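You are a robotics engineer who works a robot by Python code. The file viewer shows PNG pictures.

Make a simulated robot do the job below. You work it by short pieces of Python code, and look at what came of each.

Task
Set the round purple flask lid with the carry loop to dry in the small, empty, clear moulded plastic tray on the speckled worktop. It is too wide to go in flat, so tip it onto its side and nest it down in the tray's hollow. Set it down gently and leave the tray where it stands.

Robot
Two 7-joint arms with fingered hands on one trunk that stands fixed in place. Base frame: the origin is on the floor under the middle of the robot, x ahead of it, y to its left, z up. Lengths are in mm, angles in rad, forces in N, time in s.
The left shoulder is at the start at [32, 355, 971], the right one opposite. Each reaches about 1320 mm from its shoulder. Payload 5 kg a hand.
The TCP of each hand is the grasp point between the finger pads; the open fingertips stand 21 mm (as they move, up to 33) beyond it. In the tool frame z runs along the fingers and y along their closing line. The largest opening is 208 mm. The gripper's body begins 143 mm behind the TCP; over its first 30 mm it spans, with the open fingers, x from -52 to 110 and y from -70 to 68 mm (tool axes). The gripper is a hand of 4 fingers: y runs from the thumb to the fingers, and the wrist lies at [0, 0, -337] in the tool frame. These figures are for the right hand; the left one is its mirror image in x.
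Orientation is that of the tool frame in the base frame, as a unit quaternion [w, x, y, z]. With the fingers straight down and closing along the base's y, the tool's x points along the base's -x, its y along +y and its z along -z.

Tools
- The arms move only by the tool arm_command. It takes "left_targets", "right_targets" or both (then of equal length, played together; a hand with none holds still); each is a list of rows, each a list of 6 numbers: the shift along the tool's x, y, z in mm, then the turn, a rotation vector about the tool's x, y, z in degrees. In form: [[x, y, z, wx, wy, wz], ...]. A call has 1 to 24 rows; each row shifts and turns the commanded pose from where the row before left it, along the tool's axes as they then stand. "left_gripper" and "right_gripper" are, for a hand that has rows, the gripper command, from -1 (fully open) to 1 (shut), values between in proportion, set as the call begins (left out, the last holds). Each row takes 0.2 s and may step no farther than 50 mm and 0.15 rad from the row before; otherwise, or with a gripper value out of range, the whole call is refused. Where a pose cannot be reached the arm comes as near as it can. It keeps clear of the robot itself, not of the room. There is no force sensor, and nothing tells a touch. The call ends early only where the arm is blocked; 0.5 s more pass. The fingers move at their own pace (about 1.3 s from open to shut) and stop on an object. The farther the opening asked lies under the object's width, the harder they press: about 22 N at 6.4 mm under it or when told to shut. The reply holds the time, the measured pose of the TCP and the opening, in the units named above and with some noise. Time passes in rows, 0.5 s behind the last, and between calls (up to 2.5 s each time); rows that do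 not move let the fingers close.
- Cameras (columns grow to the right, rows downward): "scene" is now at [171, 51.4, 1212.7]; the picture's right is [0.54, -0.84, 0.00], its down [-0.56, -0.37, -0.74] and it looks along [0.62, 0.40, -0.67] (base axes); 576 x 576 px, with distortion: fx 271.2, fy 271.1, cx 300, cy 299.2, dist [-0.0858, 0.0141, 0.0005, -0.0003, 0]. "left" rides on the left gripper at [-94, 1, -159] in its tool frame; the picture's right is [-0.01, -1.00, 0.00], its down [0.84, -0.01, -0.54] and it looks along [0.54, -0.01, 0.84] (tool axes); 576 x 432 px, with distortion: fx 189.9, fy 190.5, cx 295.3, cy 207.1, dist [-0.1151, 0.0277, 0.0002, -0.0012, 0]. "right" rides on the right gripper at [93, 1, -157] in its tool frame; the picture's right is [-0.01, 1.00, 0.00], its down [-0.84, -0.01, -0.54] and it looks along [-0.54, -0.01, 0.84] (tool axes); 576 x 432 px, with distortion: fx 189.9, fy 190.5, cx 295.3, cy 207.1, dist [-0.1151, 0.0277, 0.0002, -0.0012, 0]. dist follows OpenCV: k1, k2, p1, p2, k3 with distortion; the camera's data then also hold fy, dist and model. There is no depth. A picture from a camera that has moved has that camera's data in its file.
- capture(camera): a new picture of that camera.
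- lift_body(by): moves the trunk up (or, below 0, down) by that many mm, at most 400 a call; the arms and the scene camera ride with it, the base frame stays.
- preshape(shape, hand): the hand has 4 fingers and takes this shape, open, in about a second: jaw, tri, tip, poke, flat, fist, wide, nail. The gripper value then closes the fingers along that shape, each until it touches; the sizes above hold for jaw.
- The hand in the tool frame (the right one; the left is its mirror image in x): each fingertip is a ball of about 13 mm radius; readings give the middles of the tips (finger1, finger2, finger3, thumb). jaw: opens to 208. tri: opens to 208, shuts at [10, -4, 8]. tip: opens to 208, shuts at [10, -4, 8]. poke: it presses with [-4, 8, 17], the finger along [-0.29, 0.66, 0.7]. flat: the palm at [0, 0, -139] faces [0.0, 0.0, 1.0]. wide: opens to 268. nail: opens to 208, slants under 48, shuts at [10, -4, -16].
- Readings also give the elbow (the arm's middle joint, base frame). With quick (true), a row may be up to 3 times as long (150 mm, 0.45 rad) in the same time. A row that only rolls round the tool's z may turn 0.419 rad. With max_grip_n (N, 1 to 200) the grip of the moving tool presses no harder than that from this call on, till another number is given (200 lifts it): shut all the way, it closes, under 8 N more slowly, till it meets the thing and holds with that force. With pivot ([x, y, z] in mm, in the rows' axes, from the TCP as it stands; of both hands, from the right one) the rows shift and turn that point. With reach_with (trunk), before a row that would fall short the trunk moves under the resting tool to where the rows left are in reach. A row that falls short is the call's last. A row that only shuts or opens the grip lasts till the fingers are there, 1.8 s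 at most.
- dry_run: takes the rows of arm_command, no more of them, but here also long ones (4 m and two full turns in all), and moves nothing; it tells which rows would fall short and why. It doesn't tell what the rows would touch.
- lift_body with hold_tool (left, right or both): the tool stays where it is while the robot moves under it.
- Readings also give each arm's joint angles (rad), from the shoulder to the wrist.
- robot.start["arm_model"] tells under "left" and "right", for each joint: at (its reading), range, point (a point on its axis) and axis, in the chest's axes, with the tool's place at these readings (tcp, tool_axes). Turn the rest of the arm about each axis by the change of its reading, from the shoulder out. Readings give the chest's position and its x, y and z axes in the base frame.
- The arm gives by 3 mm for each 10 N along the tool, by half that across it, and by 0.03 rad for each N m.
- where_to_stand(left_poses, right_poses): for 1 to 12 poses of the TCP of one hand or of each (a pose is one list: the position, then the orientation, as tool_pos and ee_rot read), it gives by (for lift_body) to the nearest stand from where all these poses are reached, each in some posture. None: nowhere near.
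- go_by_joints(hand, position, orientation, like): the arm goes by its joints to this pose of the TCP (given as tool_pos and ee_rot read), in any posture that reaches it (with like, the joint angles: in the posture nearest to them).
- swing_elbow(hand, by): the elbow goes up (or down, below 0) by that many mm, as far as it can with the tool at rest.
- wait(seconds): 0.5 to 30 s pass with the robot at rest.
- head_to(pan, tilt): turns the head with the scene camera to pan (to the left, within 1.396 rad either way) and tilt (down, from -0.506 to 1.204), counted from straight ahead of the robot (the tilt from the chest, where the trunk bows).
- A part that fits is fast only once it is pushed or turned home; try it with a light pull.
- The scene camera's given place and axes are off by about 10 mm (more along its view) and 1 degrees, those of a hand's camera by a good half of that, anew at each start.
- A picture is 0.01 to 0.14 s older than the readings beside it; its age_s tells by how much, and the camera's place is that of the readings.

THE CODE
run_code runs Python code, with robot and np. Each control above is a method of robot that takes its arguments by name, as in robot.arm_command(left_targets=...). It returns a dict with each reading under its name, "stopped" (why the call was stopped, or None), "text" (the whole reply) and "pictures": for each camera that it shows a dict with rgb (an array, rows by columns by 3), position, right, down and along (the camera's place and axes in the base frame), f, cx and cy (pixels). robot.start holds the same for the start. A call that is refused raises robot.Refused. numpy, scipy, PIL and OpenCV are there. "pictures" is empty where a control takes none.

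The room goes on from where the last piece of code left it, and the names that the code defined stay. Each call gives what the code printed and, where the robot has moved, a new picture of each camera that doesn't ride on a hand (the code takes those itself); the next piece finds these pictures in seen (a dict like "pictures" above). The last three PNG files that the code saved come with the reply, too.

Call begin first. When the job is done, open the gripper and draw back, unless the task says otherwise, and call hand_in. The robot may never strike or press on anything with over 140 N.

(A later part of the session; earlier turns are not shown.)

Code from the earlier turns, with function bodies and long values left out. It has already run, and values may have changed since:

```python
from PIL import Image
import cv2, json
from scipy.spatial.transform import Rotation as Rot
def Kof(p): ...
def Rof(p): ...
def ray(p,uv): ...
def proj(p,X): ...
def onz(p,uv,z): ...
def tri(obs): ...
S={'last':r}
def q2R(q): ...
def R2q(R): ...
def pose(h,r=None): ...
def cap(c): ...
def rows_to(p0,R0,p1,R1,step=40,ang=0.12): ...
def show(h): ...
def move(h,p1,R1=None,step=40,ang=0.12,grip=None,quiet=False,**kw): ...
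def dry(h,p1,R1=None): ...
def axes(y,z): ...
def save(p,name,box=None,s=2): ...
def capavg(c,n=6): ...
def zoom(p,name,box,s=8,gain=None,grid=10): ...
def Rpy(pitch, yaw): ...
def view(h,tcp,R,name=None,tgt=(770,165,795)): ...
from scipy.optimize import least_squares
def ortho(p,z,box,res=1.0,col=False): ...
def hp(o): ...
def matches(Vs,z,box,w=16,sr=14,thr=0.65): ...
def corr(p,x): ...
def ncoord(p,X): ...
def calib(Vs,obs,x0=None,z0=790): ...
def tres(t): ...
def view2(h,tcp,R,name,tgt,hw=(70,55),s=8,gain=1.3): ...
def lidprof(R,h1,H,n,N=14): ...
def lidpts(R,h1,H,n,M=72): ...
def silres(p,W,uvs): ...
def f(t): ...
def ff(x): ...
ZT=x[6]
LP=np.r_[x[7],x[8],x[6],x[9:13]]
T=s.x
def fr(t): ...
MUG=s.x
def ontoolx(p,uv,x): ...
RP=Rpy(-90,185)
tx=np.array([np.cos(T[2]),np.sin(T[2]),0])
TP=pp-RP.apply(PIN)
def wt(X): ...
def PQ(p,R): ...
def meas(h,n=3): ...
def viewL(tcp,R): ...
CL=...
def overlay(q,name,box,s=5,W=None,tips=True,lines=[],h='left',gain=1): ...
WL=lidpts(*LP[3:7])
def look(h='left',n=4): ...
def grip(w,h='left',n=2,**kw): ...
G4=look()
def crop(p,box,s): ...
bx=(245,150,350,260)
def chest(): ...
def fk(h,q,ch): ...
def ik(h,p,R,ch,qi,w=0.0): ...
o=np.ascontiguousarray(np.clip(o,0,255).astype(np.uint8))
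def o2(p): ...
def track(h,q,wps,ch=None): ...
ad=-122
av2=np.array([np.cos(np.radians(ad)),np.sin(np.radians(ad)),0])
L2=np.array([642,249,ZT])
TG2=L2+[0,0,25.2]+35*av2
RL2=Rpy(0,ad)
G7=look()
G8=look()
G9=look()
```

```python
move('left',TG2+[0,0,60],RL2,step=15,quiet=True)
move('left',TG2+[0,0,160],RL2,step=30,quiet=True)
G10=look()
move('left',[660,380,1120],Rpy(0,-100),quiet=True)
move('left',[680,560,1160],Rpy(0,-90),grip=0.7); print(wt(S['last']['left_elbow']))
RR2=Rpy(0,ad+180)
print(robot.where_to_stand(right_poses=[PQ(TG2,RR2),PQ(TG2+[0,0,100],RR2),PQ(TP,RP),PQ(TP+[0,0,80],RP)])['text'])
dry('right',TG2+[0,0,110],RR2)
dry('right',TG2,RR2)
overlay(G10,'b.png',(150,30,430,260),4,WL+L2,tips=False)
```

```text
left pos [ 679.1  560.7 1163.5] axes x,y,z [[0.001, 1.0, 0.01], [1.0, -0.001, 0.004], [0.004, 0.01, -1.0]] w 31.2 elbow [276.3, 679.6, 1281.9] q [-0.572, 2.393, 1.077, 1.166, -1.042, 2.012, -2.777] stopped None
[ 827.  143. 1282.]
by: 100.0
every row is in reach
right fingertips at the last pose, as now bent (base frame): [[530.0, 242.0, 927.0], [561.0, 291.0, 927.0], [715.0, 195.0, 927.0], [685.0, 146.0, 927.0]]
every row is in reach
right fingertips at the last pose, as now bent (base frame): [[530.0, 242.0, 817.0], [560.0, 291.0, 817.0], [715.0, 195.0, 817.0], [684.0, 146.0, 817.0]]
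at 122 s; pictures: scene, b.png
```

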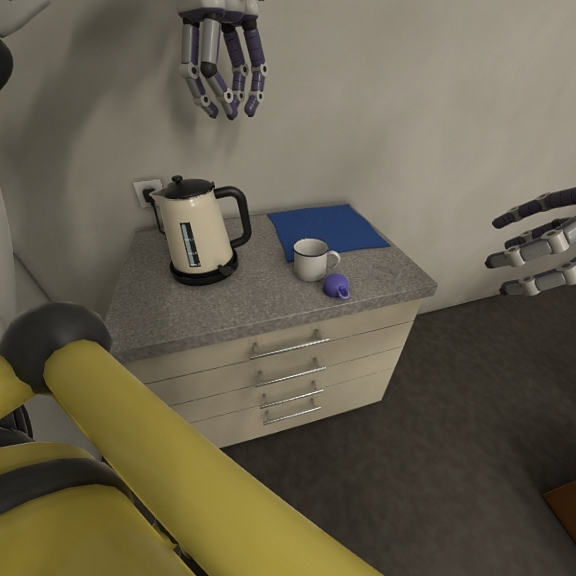

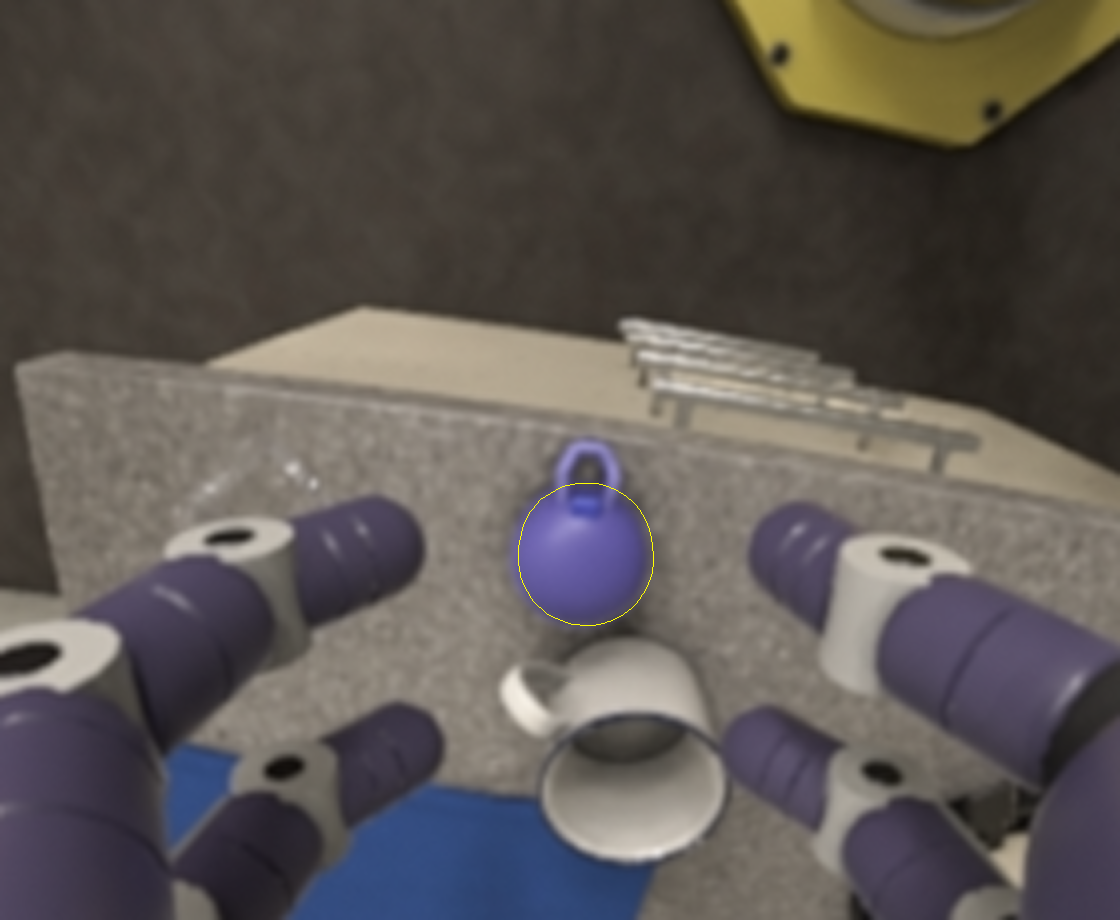

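```python
r=robot.lift_body(by=100); S['last']=r; show('right'); show('left'); print(r['chest position'],r['chest axes'])
move('right',TG2+[0,0,120],RR2,grip=0.2)
dry('right',TG2,RR2)
move('right',[690,180,960],Rpy(-20,135))
dry('right',TP+[0,0,70],RP)
dry('right',TP,RP)
```

```text
right pos [ 761.7  -59.  1059.7] axes x,y,z [[0.004, -0.711, -0.704], [-1.0, -0.002, -0.004], [0.002, 0.704, -0.711]] w 153.2 elbow [480.9, -583.6, 1048.9] q [1.487, 0.522, -0.939, 1.482, -1.265, 1.492, 1.004] stopped None
left pos [ 678.6  560.7 1263.3] axes x,y,z [[-0.001, 1.0, 0.011], [1.0, 0.001, 0.003], [0.003, 0.011, -1.0]] w 31.2 elbow [240.9, 634.0, 1435.6] q [-0.457, 2.512, 0.7, 1.145, -0.826, 1.866, -2.901] stopped None
[3.5, -0.4, 1072.4] [[0.9999, -0.0001, -0.0125], [0.0001, 1.0, 0.0], [0.0125, 0.0, 0.9999]]
right pos [624.3 222.1 946. ] axes x,y,z [[-0.529, -0.849, 0.002], [-0.849, 0.529, 0.005], [-0.005, 0.002, -1.0]] w 82.0 elbow [505.4, -222.3, 1189.7] q [1.806, -0.185, -1.407, 1.166, -1.41, 1.766, 1.943] stopped None
every row is in reach
right fingertips at the last pose, as now bent (base frame): [[560.0, 221.0, 816.0], [591.0, 270.0, 817.0], [683.0, 213.0, 817.0], [652.0, 164.0, 816.0]]
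right pos [658.5 195.2 954.2] axes x,y,z [[0.158, -0.97, 0.186], [-0.983, -0.173, -0.063], [0.094, -0.173, -0.98]] w 82.1 elbow [481.0, -190.2, 1231.1] q [1.918, -0.257, -1.566, 1.054, -1.382, 1.805, 1.136] stopped None
right hand would fall short: row 1, 2, 3, 4, 5, 6, 7 (row 1: the arm would meet the robot's body; short by 12.0 mm and 0.262 rad; another posture of the arm reaches the last pose; with reach_with the robot looks for a place from which the rows are in reach)
right fingertips at the last pose, as now bent (base frame): [[758.0, 119.0, 967.0], [758.0, 119.0, 909.0], [748.0, 227.0, 909.0], [748.0, 227.0, 967.0]]
right hand would fall short: row 1, 2, 3, 4, 5, 6, 7 (row 1: the arm would meet the robot's body; short by 17.0 mm and 0.262 rad; another posture of the arm reaches the last pose; with reach_with the robot looks for a place from which the rows are in reach)
right fingertips at the last pose, as now bent (base frame): [[758.0, 119.0, 897.0], [758.0, 119.0, 839.0], [748.0, 226.0, 839.0], [748.0, 226.0, 897.0]]
at 129 s; pictures: scene
```

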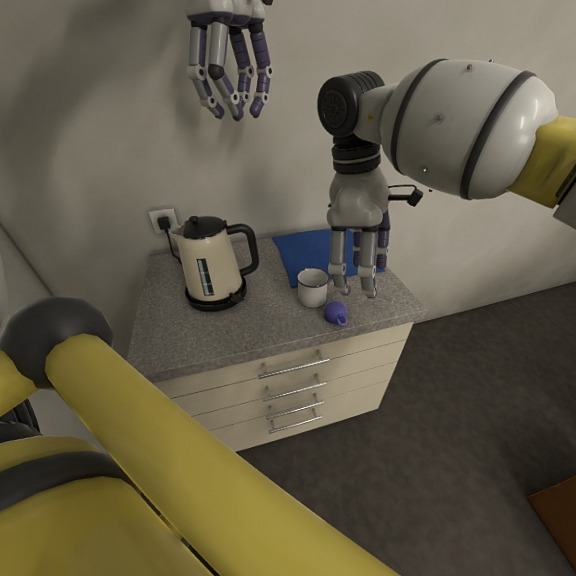

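```python
def drypath(h,wps):
    p0,R0=pose(h); rows=[]
    for p1,R1 in wps:
        rows+=rows_to(p0,R0,p1,R1,120,0.35); p0,R0=np.array(p1,float),R1
    print(len(rows),robot.dry_run(**{h+'_targets':rows})['text'])
move('right',[650,160,955],Rpy(0,100))
drypath('right',[([660,150,955],Rpy(0,185)),([720,160,955],Rpy(-50,185)),(TP+[0,0,80],RP),(TP,RP)])
```

```text
right pos [648.1 161.2 955.1] axes x,y,z [[0.178, -0.984, 0.002], [-0.984, -0.178, -0.001], [0.002, -0.001, -1.0]] w 82.1 elbow [506.4, -282.2, 1213.8] q [1.862, -0.072, -1.485, 1.239, -1.326, 1.721, 1.164] stopped None
11 every row is in reach
right fingertips at the last pose, as now bent (base frame): [[760.0, 117.0, 897.0], [760.0, 117.0, 839.0], [750.0, 225.0, 838.0], [750.0, 225.0, 896.0]]
at 130 s; pictures: scene
```

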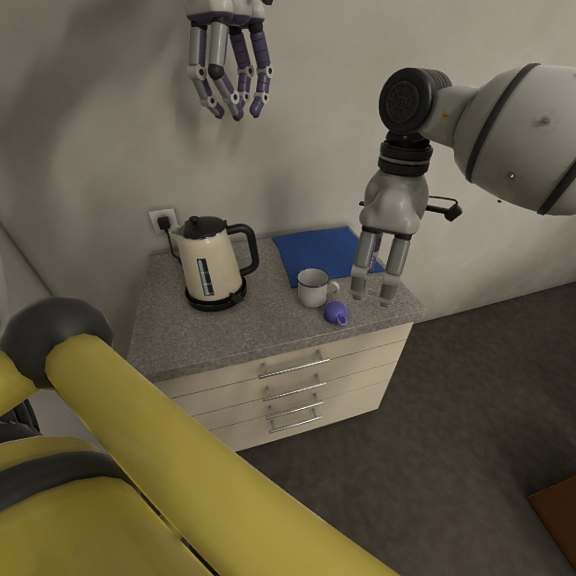

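```python
move('right',[660,150,955],Rpy(0,185))
move('right',[720,160,955],Rpy(-50,185))
move('right',TP+[0,0,75],RP)
def trayl(T):
    ex=np.array([np.cos(T[2]),np.sin(T[2]),0]);ey=np.array([-np.sin(T[2]),np.cos(T[2]),0]);out=[]
    for h,z in [(T[5:7],T[3]),(T[7:9],T[3]),(T[9:11],T[4])]:
        c=[np.array([T[0],T[1],z])+a*h[0]*ex+b*h[1]*ey for a,b in [(-1,-1),(1,-1),(1,1),(-1,1),(-1,-1)]]
        out.append(np.vstack([np.linspace(c[i],c[i+1],6) for i in range(4)]))
    return out
H1=look('right',6); show('right')
overlay(H1,'a.png',(220,200,380,340),7,None,False,trayl(T),'right',2)
zoom(H1,'b.png',(220,200,380,340),7,2)
save(H1,'r.png')
```

```text
right pos [661.9 150.  955.3] axes x,y,z [[0.996, 0.09, -0.004], [0.09, -0.996, 0.002], [-0.004, -0.002, -1.0]] w 82.1 elbow [515.0, -284.7, 1190.9] q [1.806, -0.063, -1.412, 1.225, -1.401, 1.782, -0.335] stopped None
right pos [720.4 159.  955.5] axes x,y,z [[0.636, 0.053, 0.77], [0.084, -0.996, -0.0], [0.767, 0.065, -0.638]] w 82.1 elbow [505.9, -328.4, 1233.2] q [1.915, 0.019, -1.667, 1.803, -2.138, 1.536, 0.178] stopped None
right pos [742.5 171.5 941. ] axes x,y,z [[-0.002, 0.003, 1.0], [0.082, -0.997, 0.003], [0.997, 0.082, 0.001]] w 82.1 elbow [487.3, -215.9, 1237.3] q [1.974, -0.216, -2.135, 1.871, -2.744, 1.742, 0.716] stopped None
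right pos [742.733 171.5   940.833] axes x,y,z [[0.002, 0.002, 1.0], [0.083, -0.997, 0.002], [0.997, 0.083, -0.002]] w 82.1 elbow [483.4, -216.0, 1238.6] q [1.974, -0.215, -2.133, 1.871, -2.74, 1.74, 0.714] stopped None
at 138 s; pictures: scene, a.png, b.png, r.png
```

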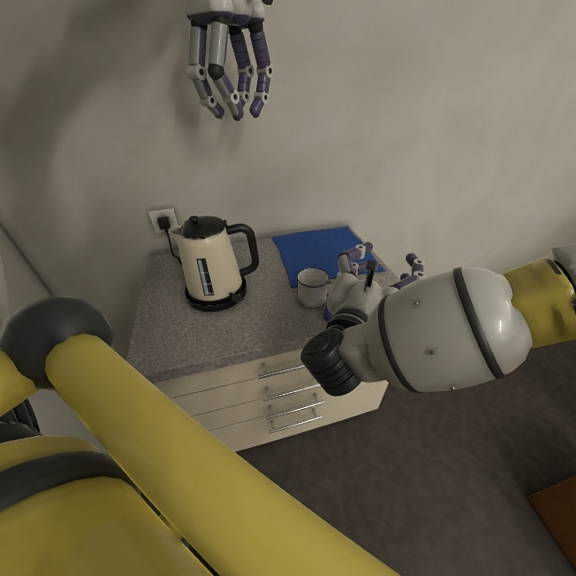

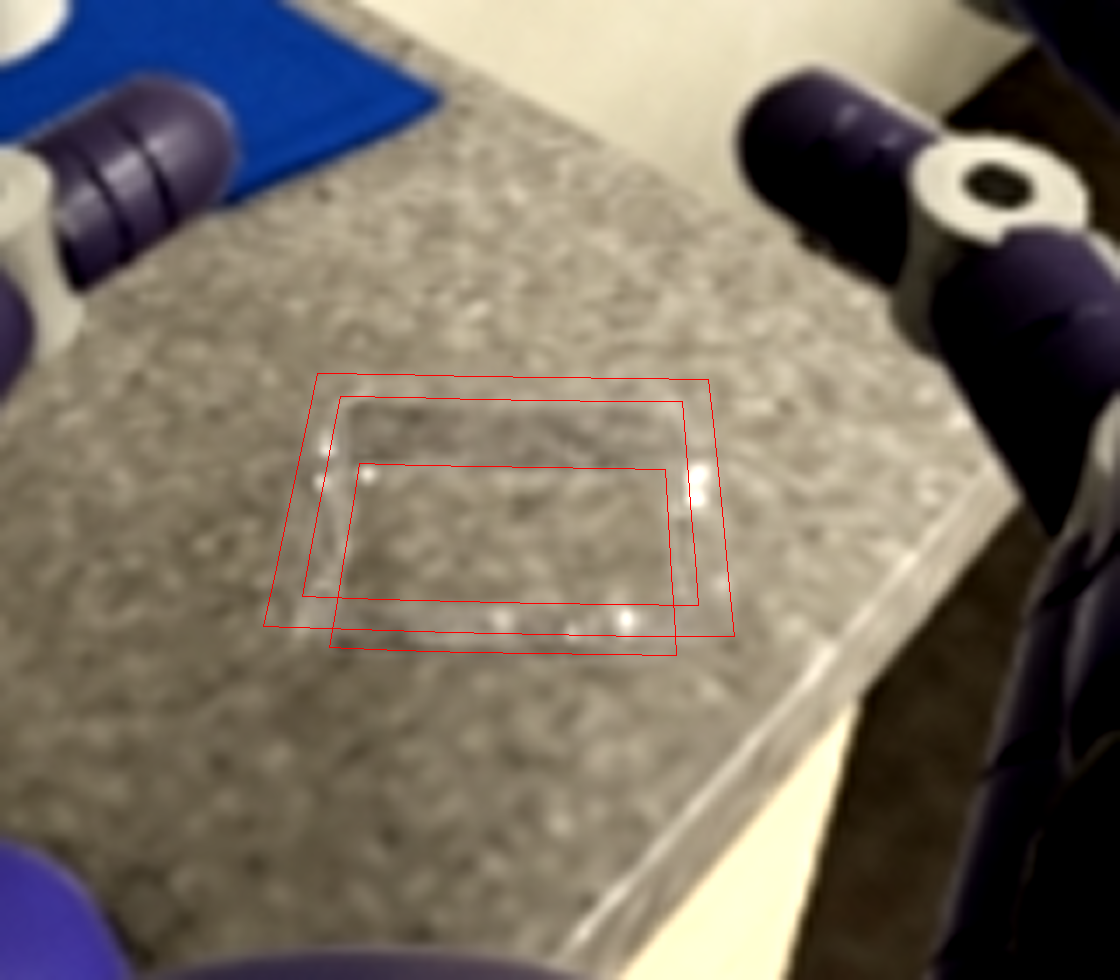

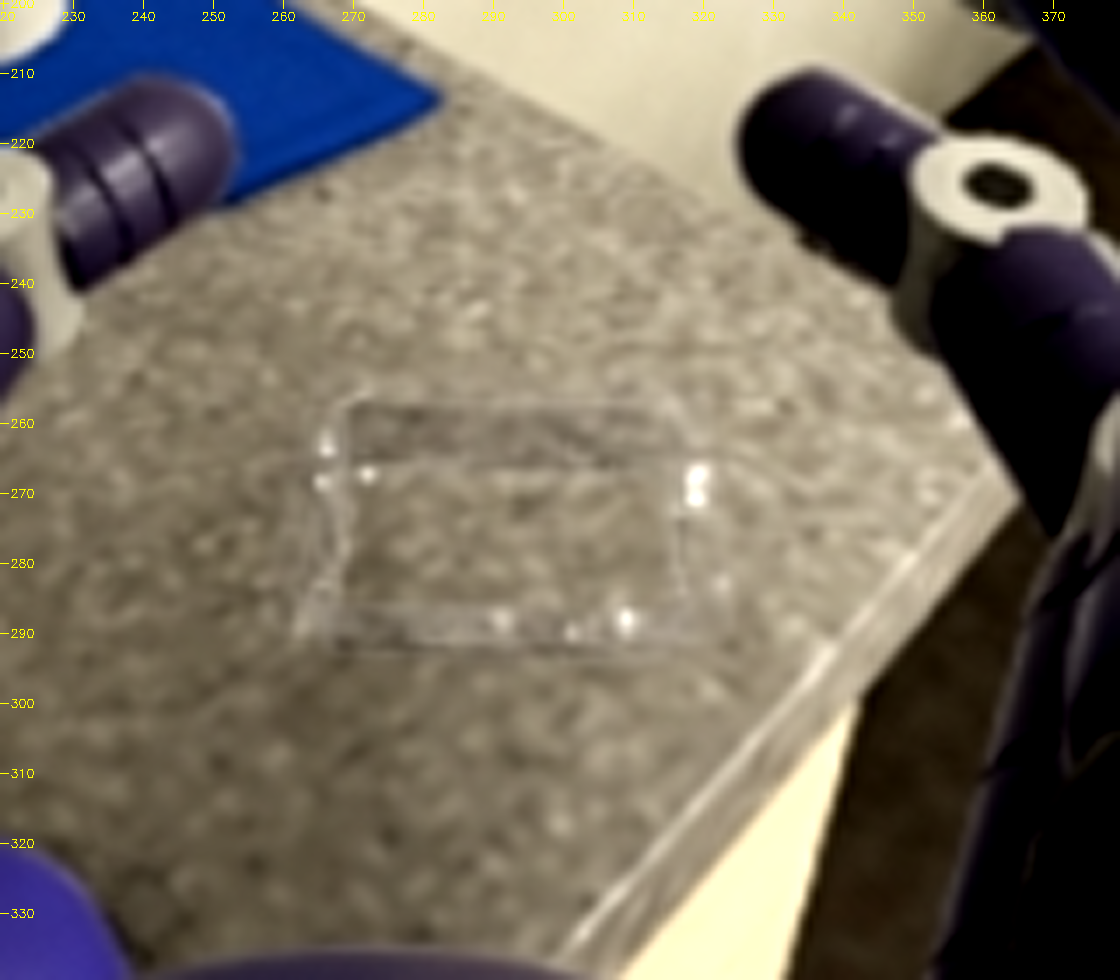

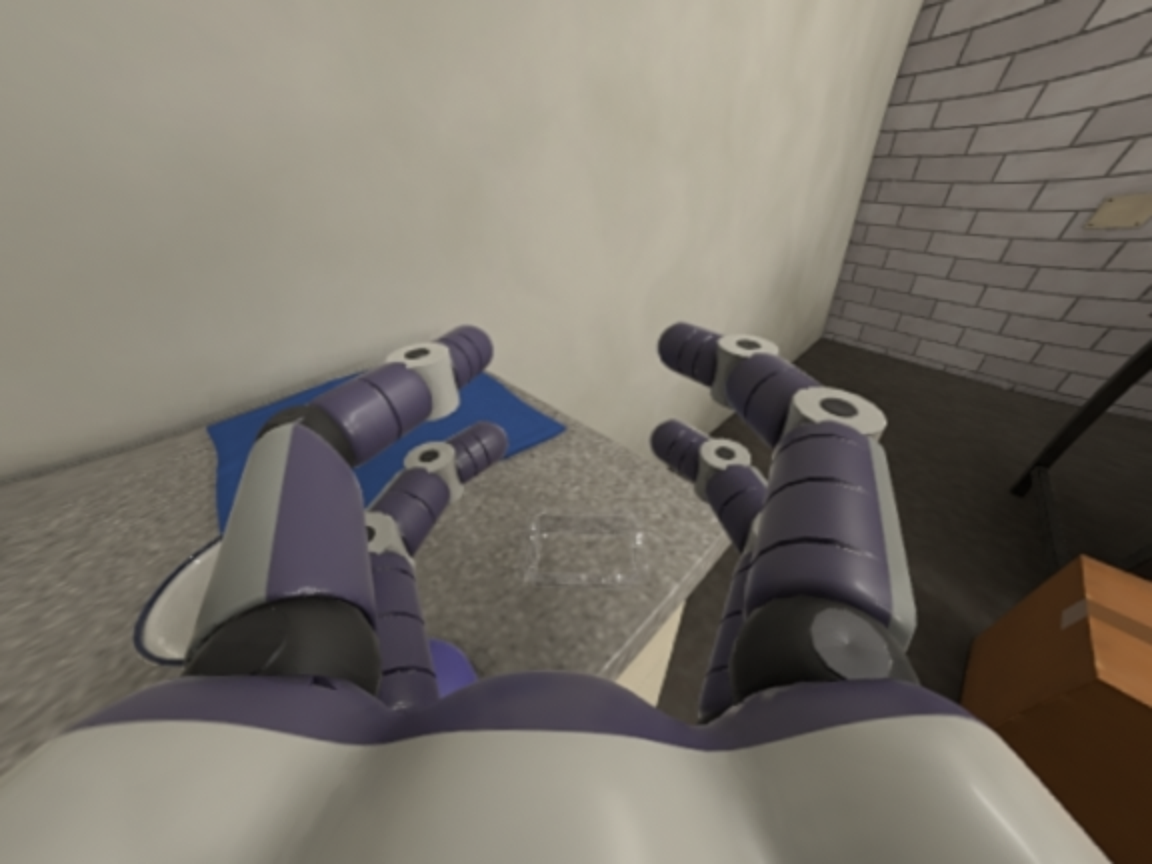

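```python
move('right',[720,160,960],Rpy(-50,185),quiet=True)
move('right',[660,150,955],Rpy(0,185),quiet=True)
move('right',[650,160,955],Rpy(0,100),quiet=True)
move('right',TG2+[0,0,100],RR2,quiet=True); meas('right')
move('right',TG2+[0,0,45],RR2,step=15,quiet=True)
H2=look('right',6); show('right')
def lidmask(p,box):
    a=p.get('f32',p['rgb'].astype(np.float32))
    s=4; c=cv2.resize(a[box[1]:box[3],box[0]:box[2]],None,fx=s,fy=s,interpolation=cv2.INTER_CUBIC)
    return c
overlay(H2,'a.png',(230,120,360,240),8,WL+L2,True,[],'right')
zoom(H2,'b.png',(230,120,360,240),8,1.3)
```

```text
right pos [625.    219.033 870.7  ] axes x,y,z [[-0.531, -0.847, -0.005], [-0.847, 0.531, -0.003], [0.005, 0.003, -1.0]] w 82.1 elbow [485.6, -234.1, 1249.9] q [1.963, -0.175, -1.78, 1.244, -1.127, 1.442, 1.911] stopped None
at 151 s; pictures: scene, a.png, b.png
```

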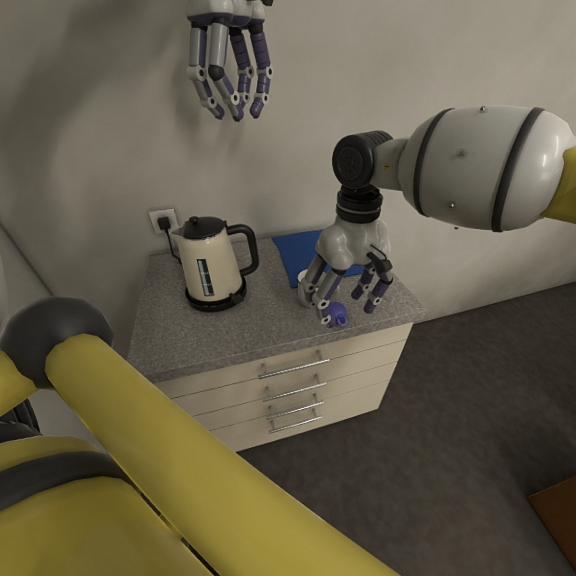

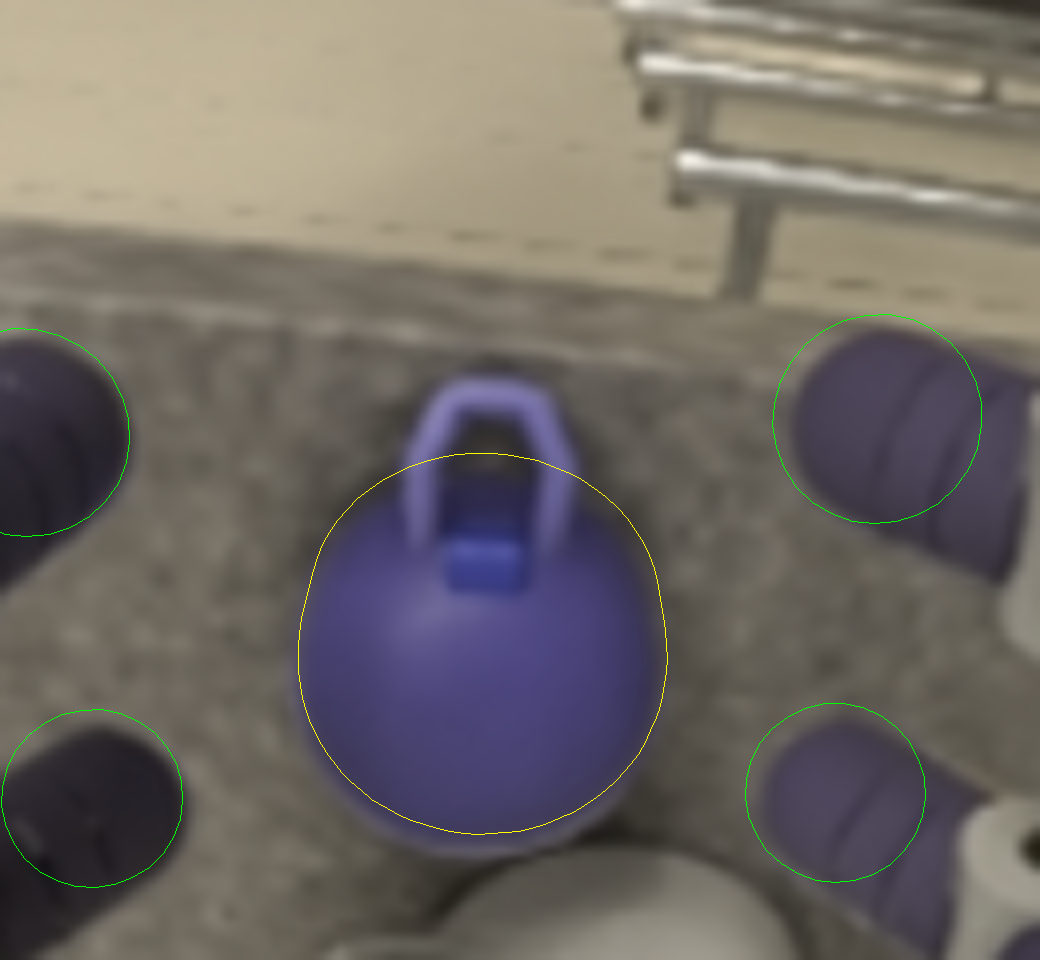

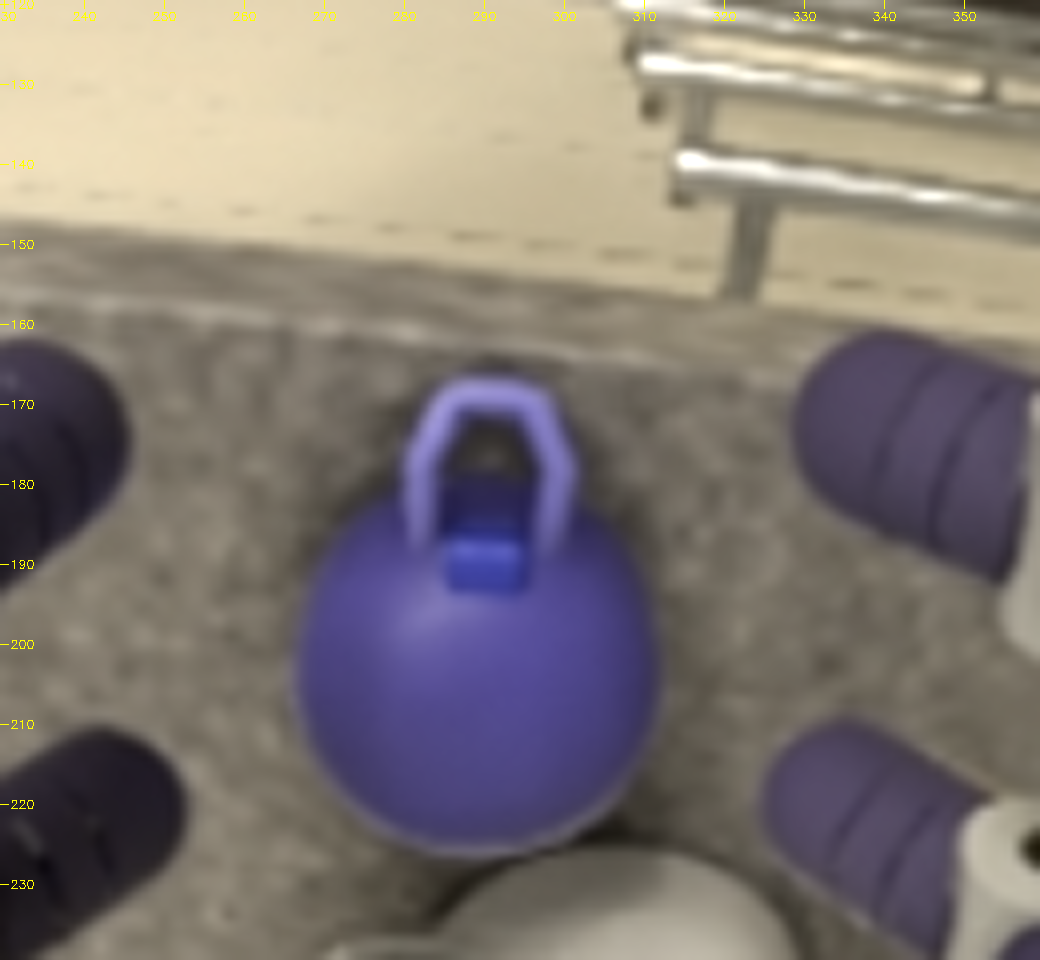

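```python
sl=[(266.3,203),(268,194),(273,185.5),(278,181.7),(290,179),(303,182.5),(308,188.5),(311.5,198),(312,205),(309.5,215),(301,223.5),(289,226.7),(277,223),(269,214)]
s=least_squares(lambda t:silres(H2,WL+[t[0],t[1],ZT],sl),L2[:2].astype(float),diff_step=1e-4); L3=np.r_[s.x,ZT]; print(L3,s.fun.round(1))
d=onz(H2,(291,168.5),ZT+14.2)-L3; print('loop',np.degrees(np.arctan2(d[1],d[0])),np.hypot(*d[:2]))
TG3=L3+[0,0,25.0]+34.5*av2; print(TG3)
move('right',TG3+[0,0,25],RR2,step=10,quiet=True); meas('right')
move('right',TG3+[0,0,7],RR2,step=6,quiet=True); meas('right')
move('right',TG3,RR2,step=3,quiet=True); meas('right')
grip(76,'right'); grip(70,'right')
H3=look('right',6); show('right')
overlay(H3,'a.png',(220,140,370,270),7,WL+L3,True,[],'right')
sc=cap('scene'); zoom(sc,'b.png',(280,250,420,350),7)
```

```text
[645.033 252.221 799.752] [ 0.1  0.2  0.   0.1  0.1  0.7 -0.2  0.  -0.1  0.1  0.3  0.5  0.2 -0.2]
loop -125.9661643288792 52.93862936249406
[626.751 222.963 824.752]
ask 76 w 76.1 [[29.2, 49.6, 8.4], [-29.3, 51.0, 8.0], [-28.8, -51.8, 8.6], [28.6, -50.8, 7.7]] [627.8, 223.7, 825.3] None
ask 70 w 69.1 [[29.2, 47.8, 7.8], [-29.4, 47.9, 7.6], [-29.2, -47.7, 8.2], [29.5, -48.2, 9.1]] [627.7, 223.7, 825.3] None
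right pos [627.7 223.7 825.3] axes x,y,z [[-0.525, -0.851, -0.003], [-0.851, 0.525, 0.0], [0.001, 0.003, -1.0]] w 69.1 elbow [494.3, -223.7, 1226.4] q [1.918, -0.187, -1.813, 1.243, -1.159, 1.401, 1.906] stopped None
at 161 s; pictures: scene, a.png, b.png
```

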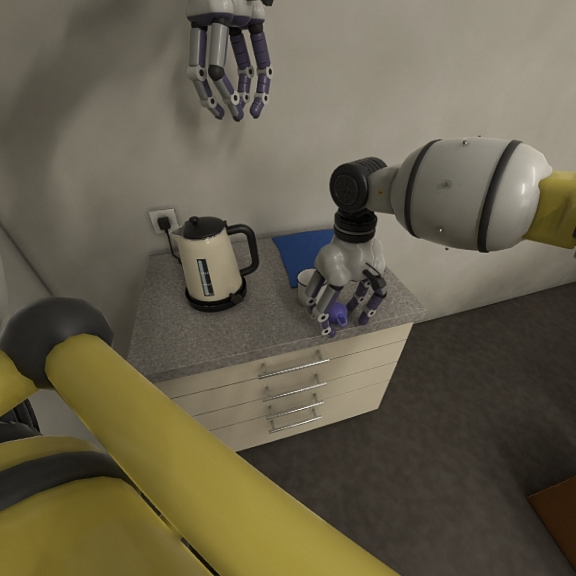

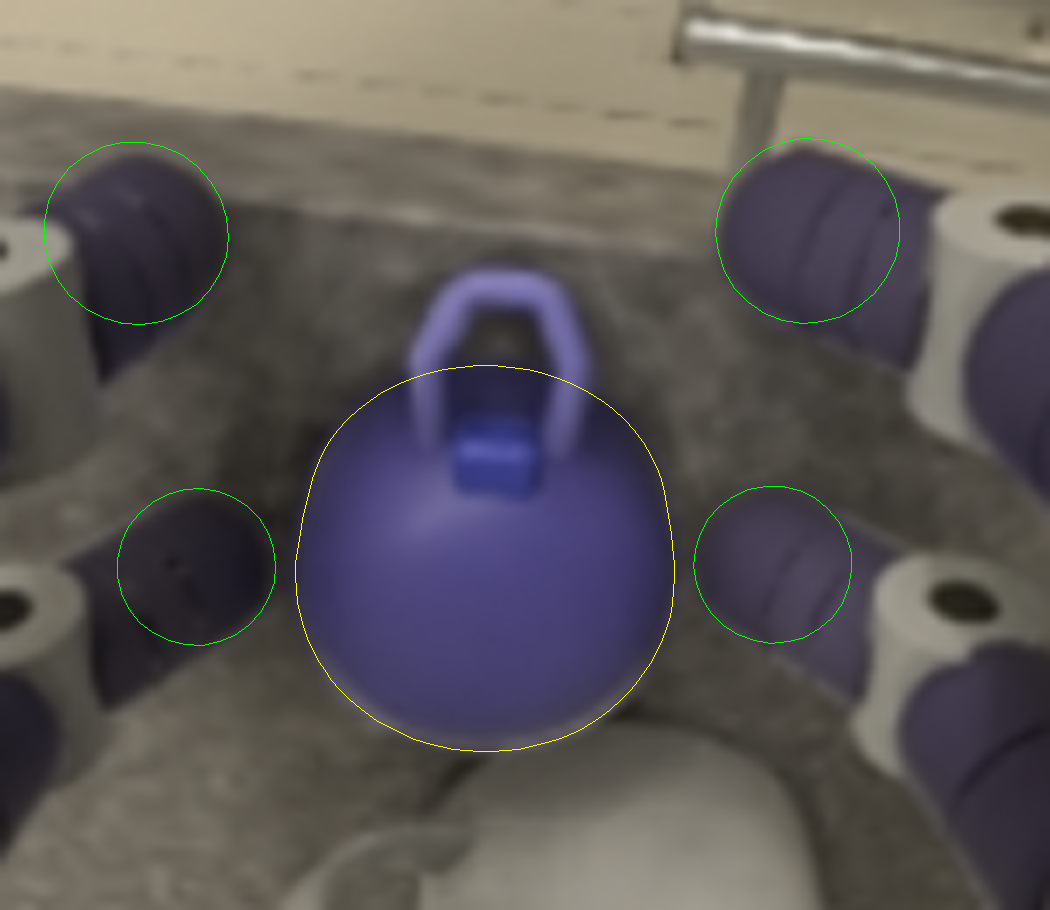

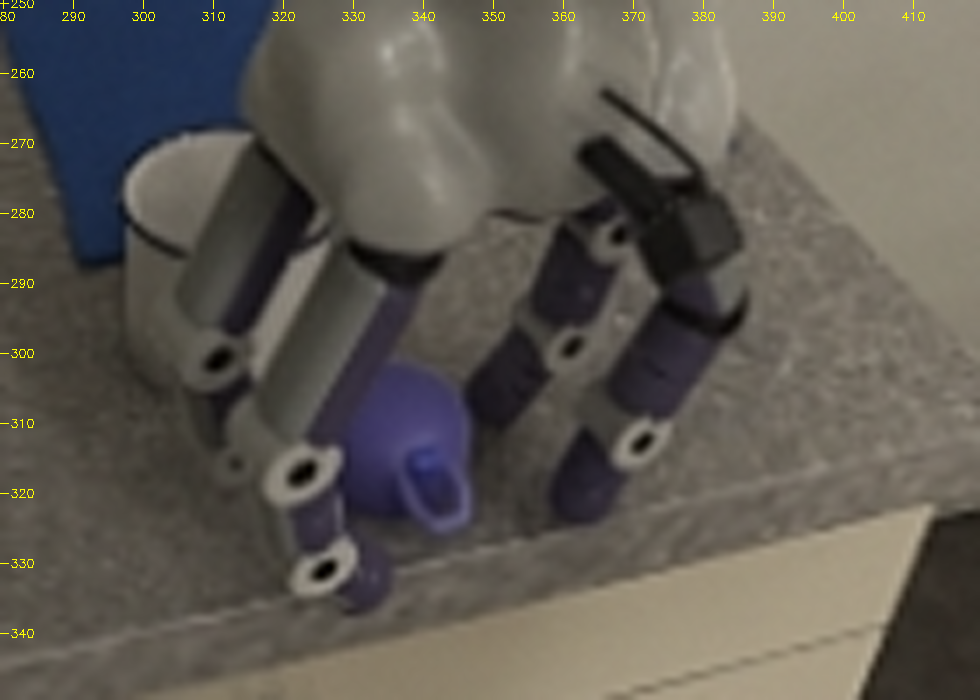

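```python
r=robot.arm_command(right_targets=[[1.5,0,0.5,0,0,0],[0]*6]); S['last']=r
meas('right'); show('right')
grip(65,'right'); grip(60,'right'); grip(56,'right'); grip(52,'right',3)
H4=look('right',6); show('right')
pg,Rg=pose('right')
move('right',pg+[0,0,15],RR2,step=4,quiet=True)
H5=look('right',6); show('right'); print(S['last']['right_fingertips'])
bx=(238,160,343,265)
Image.fromarray(np.hstack([crop(H4,bx,6),crop(H5,bx,6)])).save('a.png')
overlay(H4,'b.png',(220,140,370,270),7,WL+L3,True,[],'right')
```

```text
right pos [627.067 223.2   824.2  ] axes x,y,z [[-0.525, -0.851, -0.003], [-0.851, 0.525, 0.001], [0.001, 0.003, -1.0]] w 69.1 elbow [493.7, -225.0, 1229.5] q [1.916, -0.185, -1.815, 1.248, -1.159, 1.4, 1.908] stopped None
ask 65 w 64.7 [[28.6, 45.2, 8.4], [-28.9, 44.9, 8.2], [-29.5, -44.0, 7.8], [29.0, -45.1, 9.2]] [627.0, 223.2, 824.2] None
ask 60 w 60.7 [[29.4, 42.0, 8.7], [-29.0, 42.9, 8.2], [-29.6, -42.9, 7.9], [28.7, -42.1, 8.2]] [627.1, 223.2, 824.2] None
ask 56 w 56.7 [[29.2, 41.2, 7.9], [-28.8, 42.6, 9.3], [-28.8, -42.9, 9.2], [28.8, -40.1, 7.9]] [627.1, 223.2, 824.6] None
ask 52 w 53.9 [[29.1, 37.5, 7.9], [-28.8, 42.0, 8.7], [-28.8, -42.1, 9.4], [29.1, -39.1, 8.4]] [627.1, 223.2, 824.5] None
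right pos [627.1   223.2   824.567] axes x,y,z [[-0.525, -0.851, -0.005], [-0.851, 0.525, -0.001], [0.003, 0.003, -1.0]] w 53.6 elbow [490.6, -227.1, 1227.0] q [1.918, -0.183, -1.815, 1.248, -1.159, 1.398, 1.909] stopped None
right pos [626.7 221.4 839.3] axes x,y,z [[-0.531, -0.847, 0.007], [-0.847, 0.531, 0.004], [-0.007, -0.004, -1.0]] w 53.3 elbow [490.9, -225.0, 1233.7] q [1.929, -0.187, -1.803, 1.23, -1.141, 1.424, 1.906] stopped None
[[29.1, 37.5, 7.9], [-29.1, 40.6, 9.3], [-28.5, -41.3, 8.6], [29.1, -39.1, 8.4]]
at 172 s; pictures: scene, a.png, b.png
```

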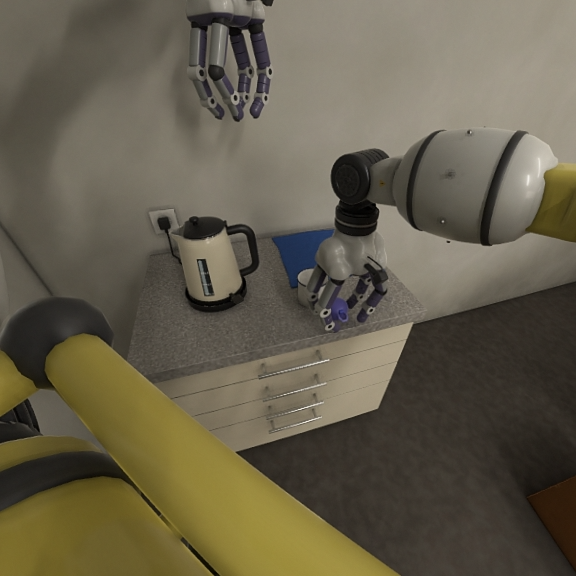

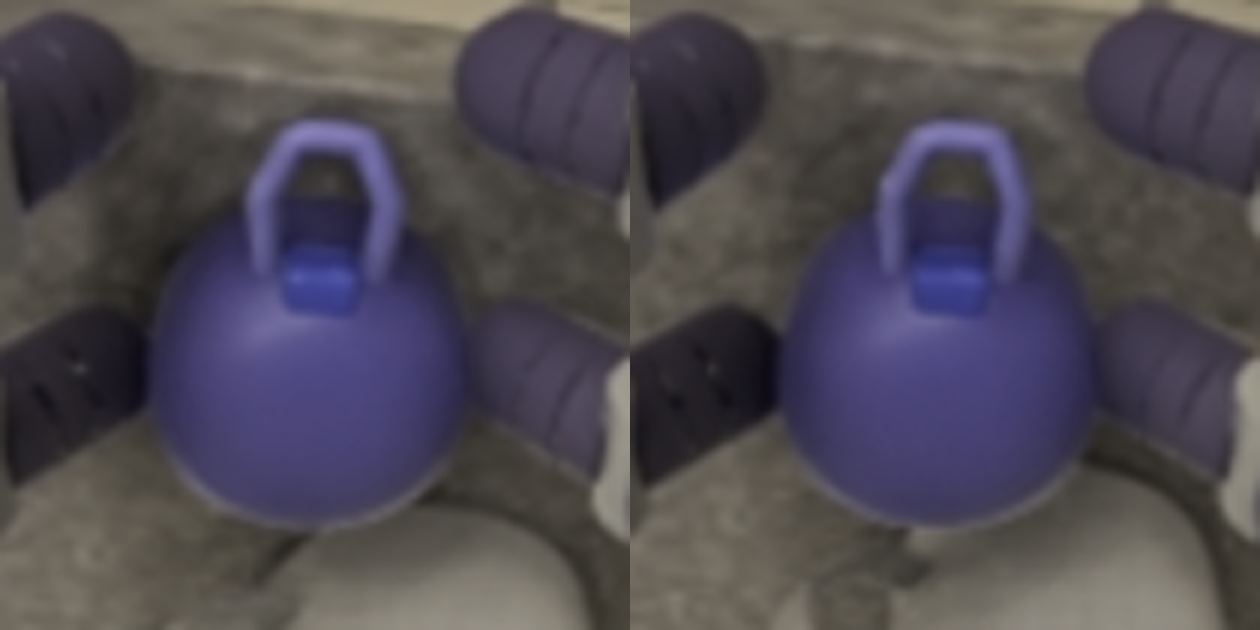

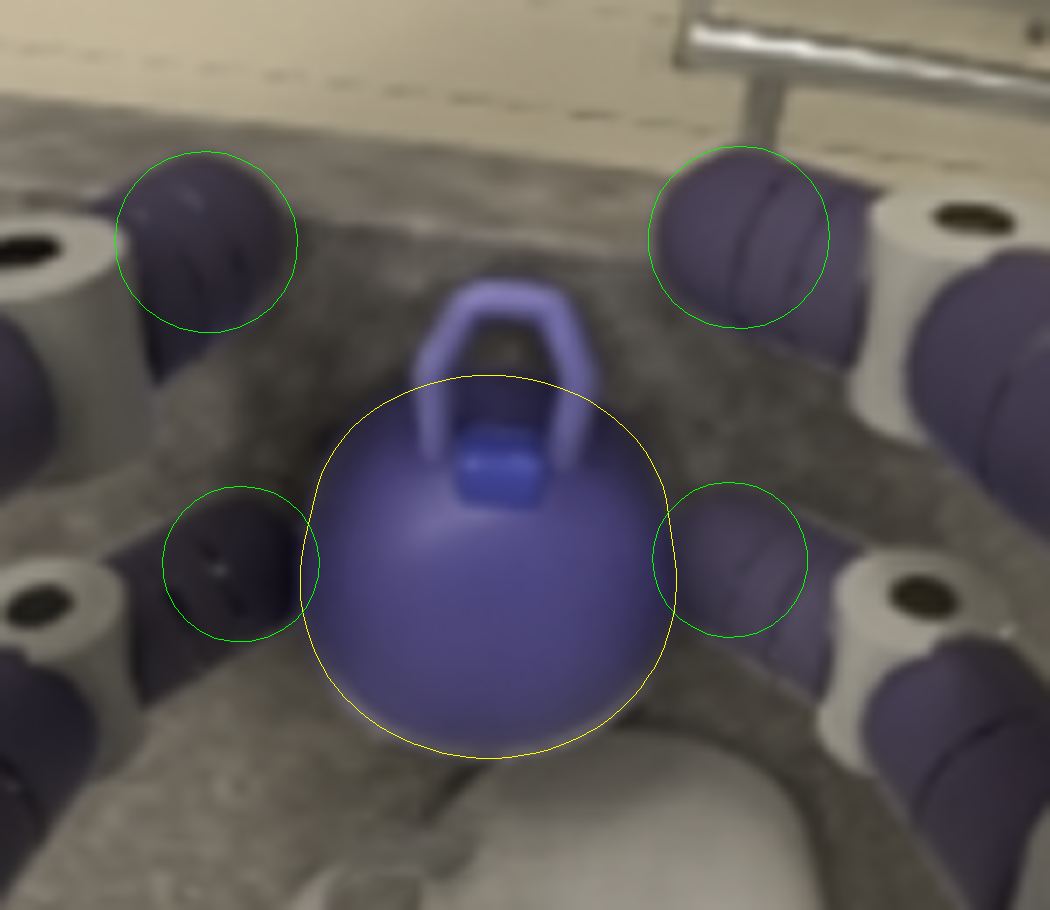

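```python
LT=Rg.inv().apply(L3-pg); LTR=Rg.inv(); print('lid base in tool',LT)
wps=[(pg+[0,0,110],RR2),([690,165,945],Rpy(0,105)),([720,160,945],Rpy(0,185)),([740,165,945],Rpy(-50,185)),(TP+[0,0,70],RP)]
drypath('right',wps+[(TP,RP)])
move('right',*wps[0],step=15,quiet=True)
move('right',*wps[1],step=20,ang=0.08)
```

```text
lid base in tool [-33.997   0.014  24.976]
14 every row is in reach
right fingertips at the last pose, as now bent (base frame): [[756.0, 135.0, 898.0], [757.0, 132.0, 840.0], [750.0, 213.0, 840.0], [749.0, 211.0, 898.0]]
right pos [691.2 163.8 945.9] axes x,y,z [[0.265, -0.964, 0.004], [-0.964, -0.265, 0.005], [-0.004, -0.005, -1.0]] w 53.3 elbow [492.1, -259.8, 1248.7] q [1.944, -0.113, -1.663, 1.101, -1.19, 1.621, 0.939] stopped None
at 176 s; pictures: scene
```

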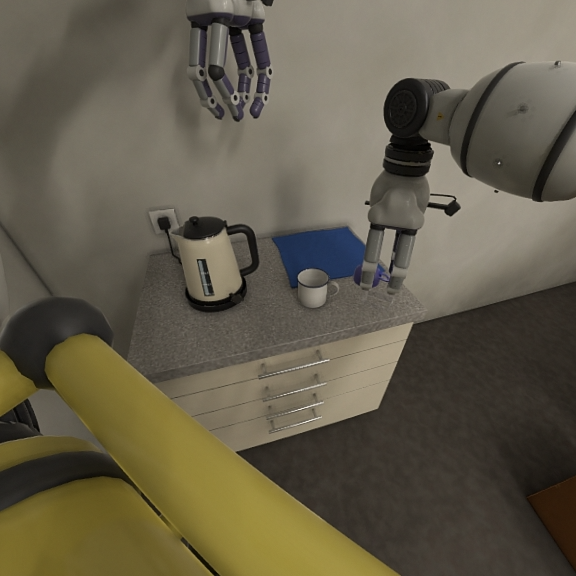

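```python
move('right',*wps[2],step=20,ang=0.09,quiet=True)
move('right',*wps[3],step=20,ang=0.07,quiet=True)
move('right',*wps[4],step=20,ang=0.07,quiet=True)
H6=look('right',6); show('right'); print(S['last']['right_fingertips'])
def heldW(p):
    tp,tR=p['tcp']; return tp+tR.apply(LT+LTR.apply(WL))
Image.fromarray(np.hstack([crop(H4,bx,6),crop(H6,bx,6)])).save('a.png')
overlay(H6,'b.png',(220,160,380,310),7,heldW(H6),True,trayl(T),'right',1.5)
dry('right',TP,RP)
```

```text
right pos [743.233 172.033 938.133] axes x,y,z [[0.004, 0.001, 1.0], [0.084, -0.996, 0.0], [0.996, 0.084, -0.004]] w 53.2 elbow [471.7, -200.3, 1256.6] q [2.014, -0.248, -2.169, 1.869, -2.697, 1.717, 0.771] stopped None
[[29.1, 37.5, 7.9], [-28.7, 40.3, 8.4], [-29.1, -40.4, 7.8], [29.1, -39.1, 8.4]]
every row is in reach
right fingertips at the last pose, as now bent (base frame): [[757.0, 133.0, 897.0], [757.0, 131.0, 839.0], [750.0, 211.0, 839.0], [750.0, 210.0, 897.0]]
at 187 s; pictures: scene, a.png, b.png
```

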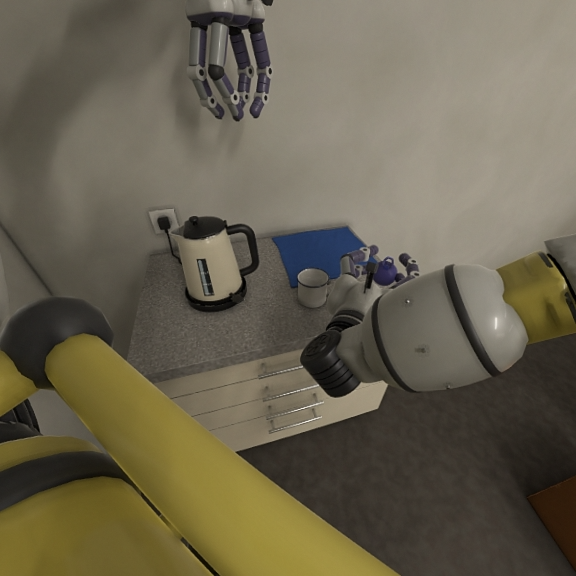

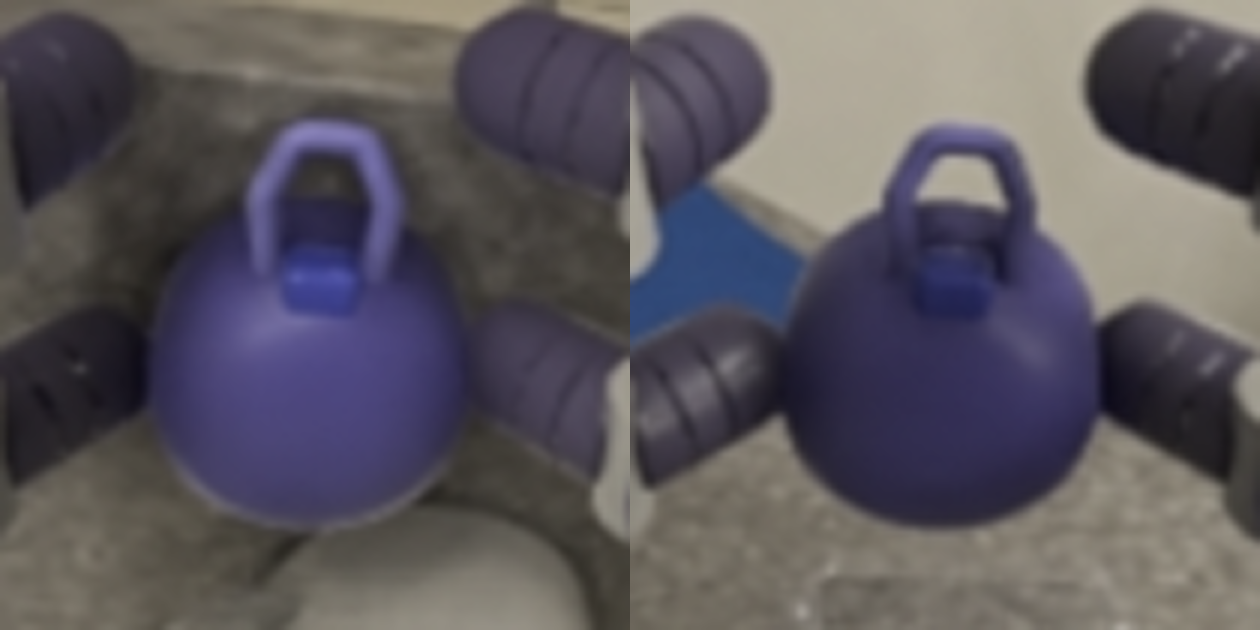

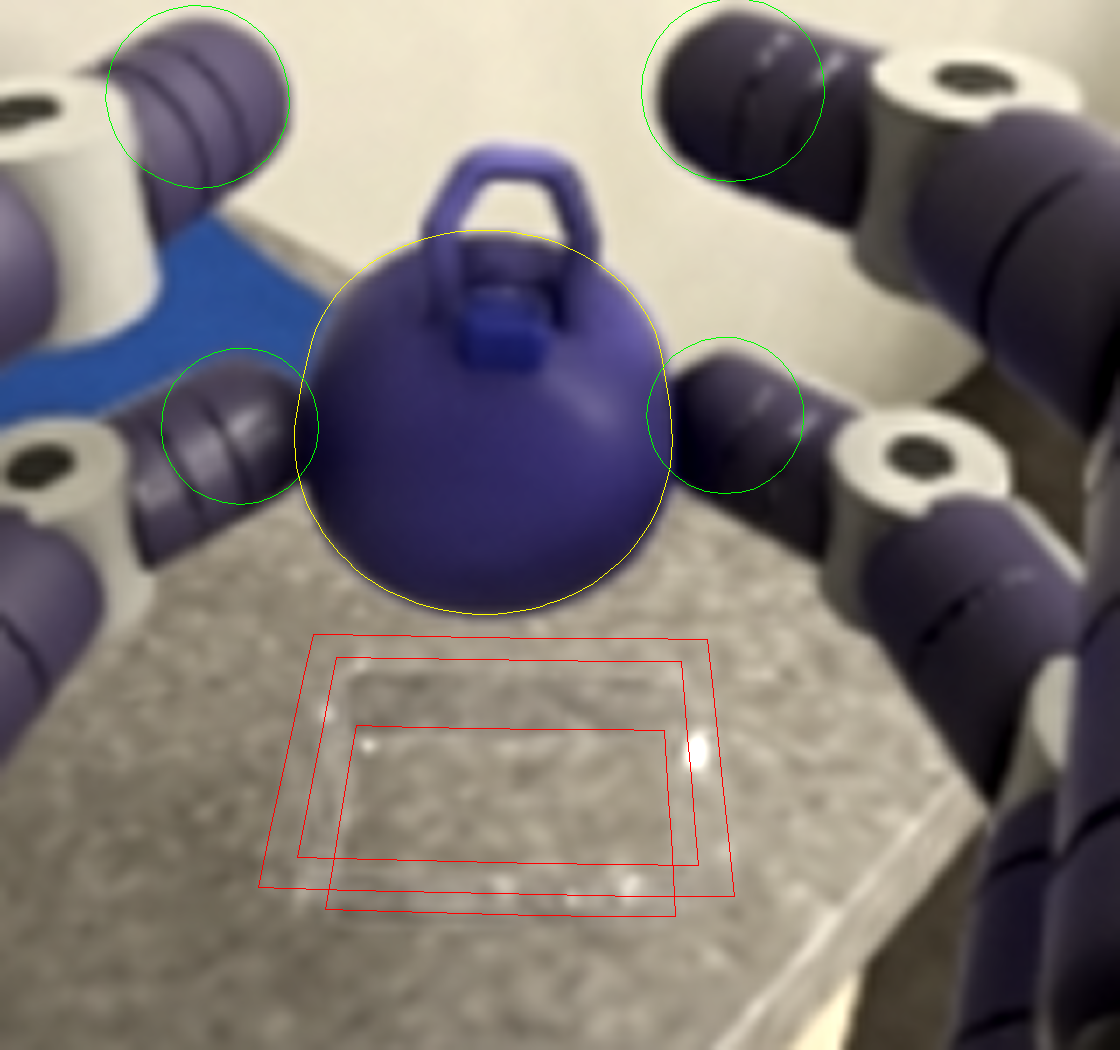

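```python
ey=np.array([-tx[1],tx[0],0])
# lid base centre: dome top 22.3 mm behind the tray's centre
base=np.array([T[0],T[1],T[4]+LP[3]])+(LP[5]-22.3)*tx
TPf=base-RP.apply(LT); print('final tcp',TPf,TP)
move('right',TPf+[0,0,32],RP,step=10,quiet=True); meas('right'); show('right')
dry('left',[750,340,1010],Rpy(0,-90))
move('left',[740,400,1150],Rpy(0,-90),quiet=True)
move('left',[750,340,1010],Rpy(0,-90),step=25)
O1=look('left',6); H7=look('right',6)
c=proj(O1,[750,172,840])[0].astype(int); print(c)
bo=(c[0]-60,max(0,c[1]-55),c[0]+60,c[1]+55)
overlay(O1,'a.png',bo,8,heldW(H7),False,trayl(T),'left',1.6)
overlay(H7,'b.png',(220,160,380,310),7,heldW(H7),True,trayl(T),'right',1.5)
save(O1,'l.png')
```

```text
final tcp [744.664 170.259 866.845] [744.622 170.908 867.843]
right pos [745.4   169.8   897.867] axes x,y,z [[0.004, -0.0, 1.0], [0.09, -0.996, -0.001], [0.996, 0.09, -0.004]] w 53.2 elbow [486.5, -197.2, 1221.8] q [1.939, -0.255, -2.206, 1.847, -2.758, 1.74, 0.784] stopped None
every row is in reach
left fingertips at the last pose, as now bent (base frame): [[778.0, 311.0, 1002.0], [778.0, 369.0, 1002.0], [722.0, 369.0, 1002.0], [722.0, 311.0, 1002.0]]
left pos [ 747.8  339.4 1007.6] axes x,y,z [[0.003, 1.0, -0.0], [1.0, -0.003, -0.006], [-0.006, 0.0, -1.0]] w 31.2 elbow [367.7, 615.5, 1345.7] q [-0.836, 2.546, 0.991, 1.473, -0.979, 1.527, -2.454] stopped None
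[295  35]
at 197 s; pictures: scene, a.png, b.png, l.png
```

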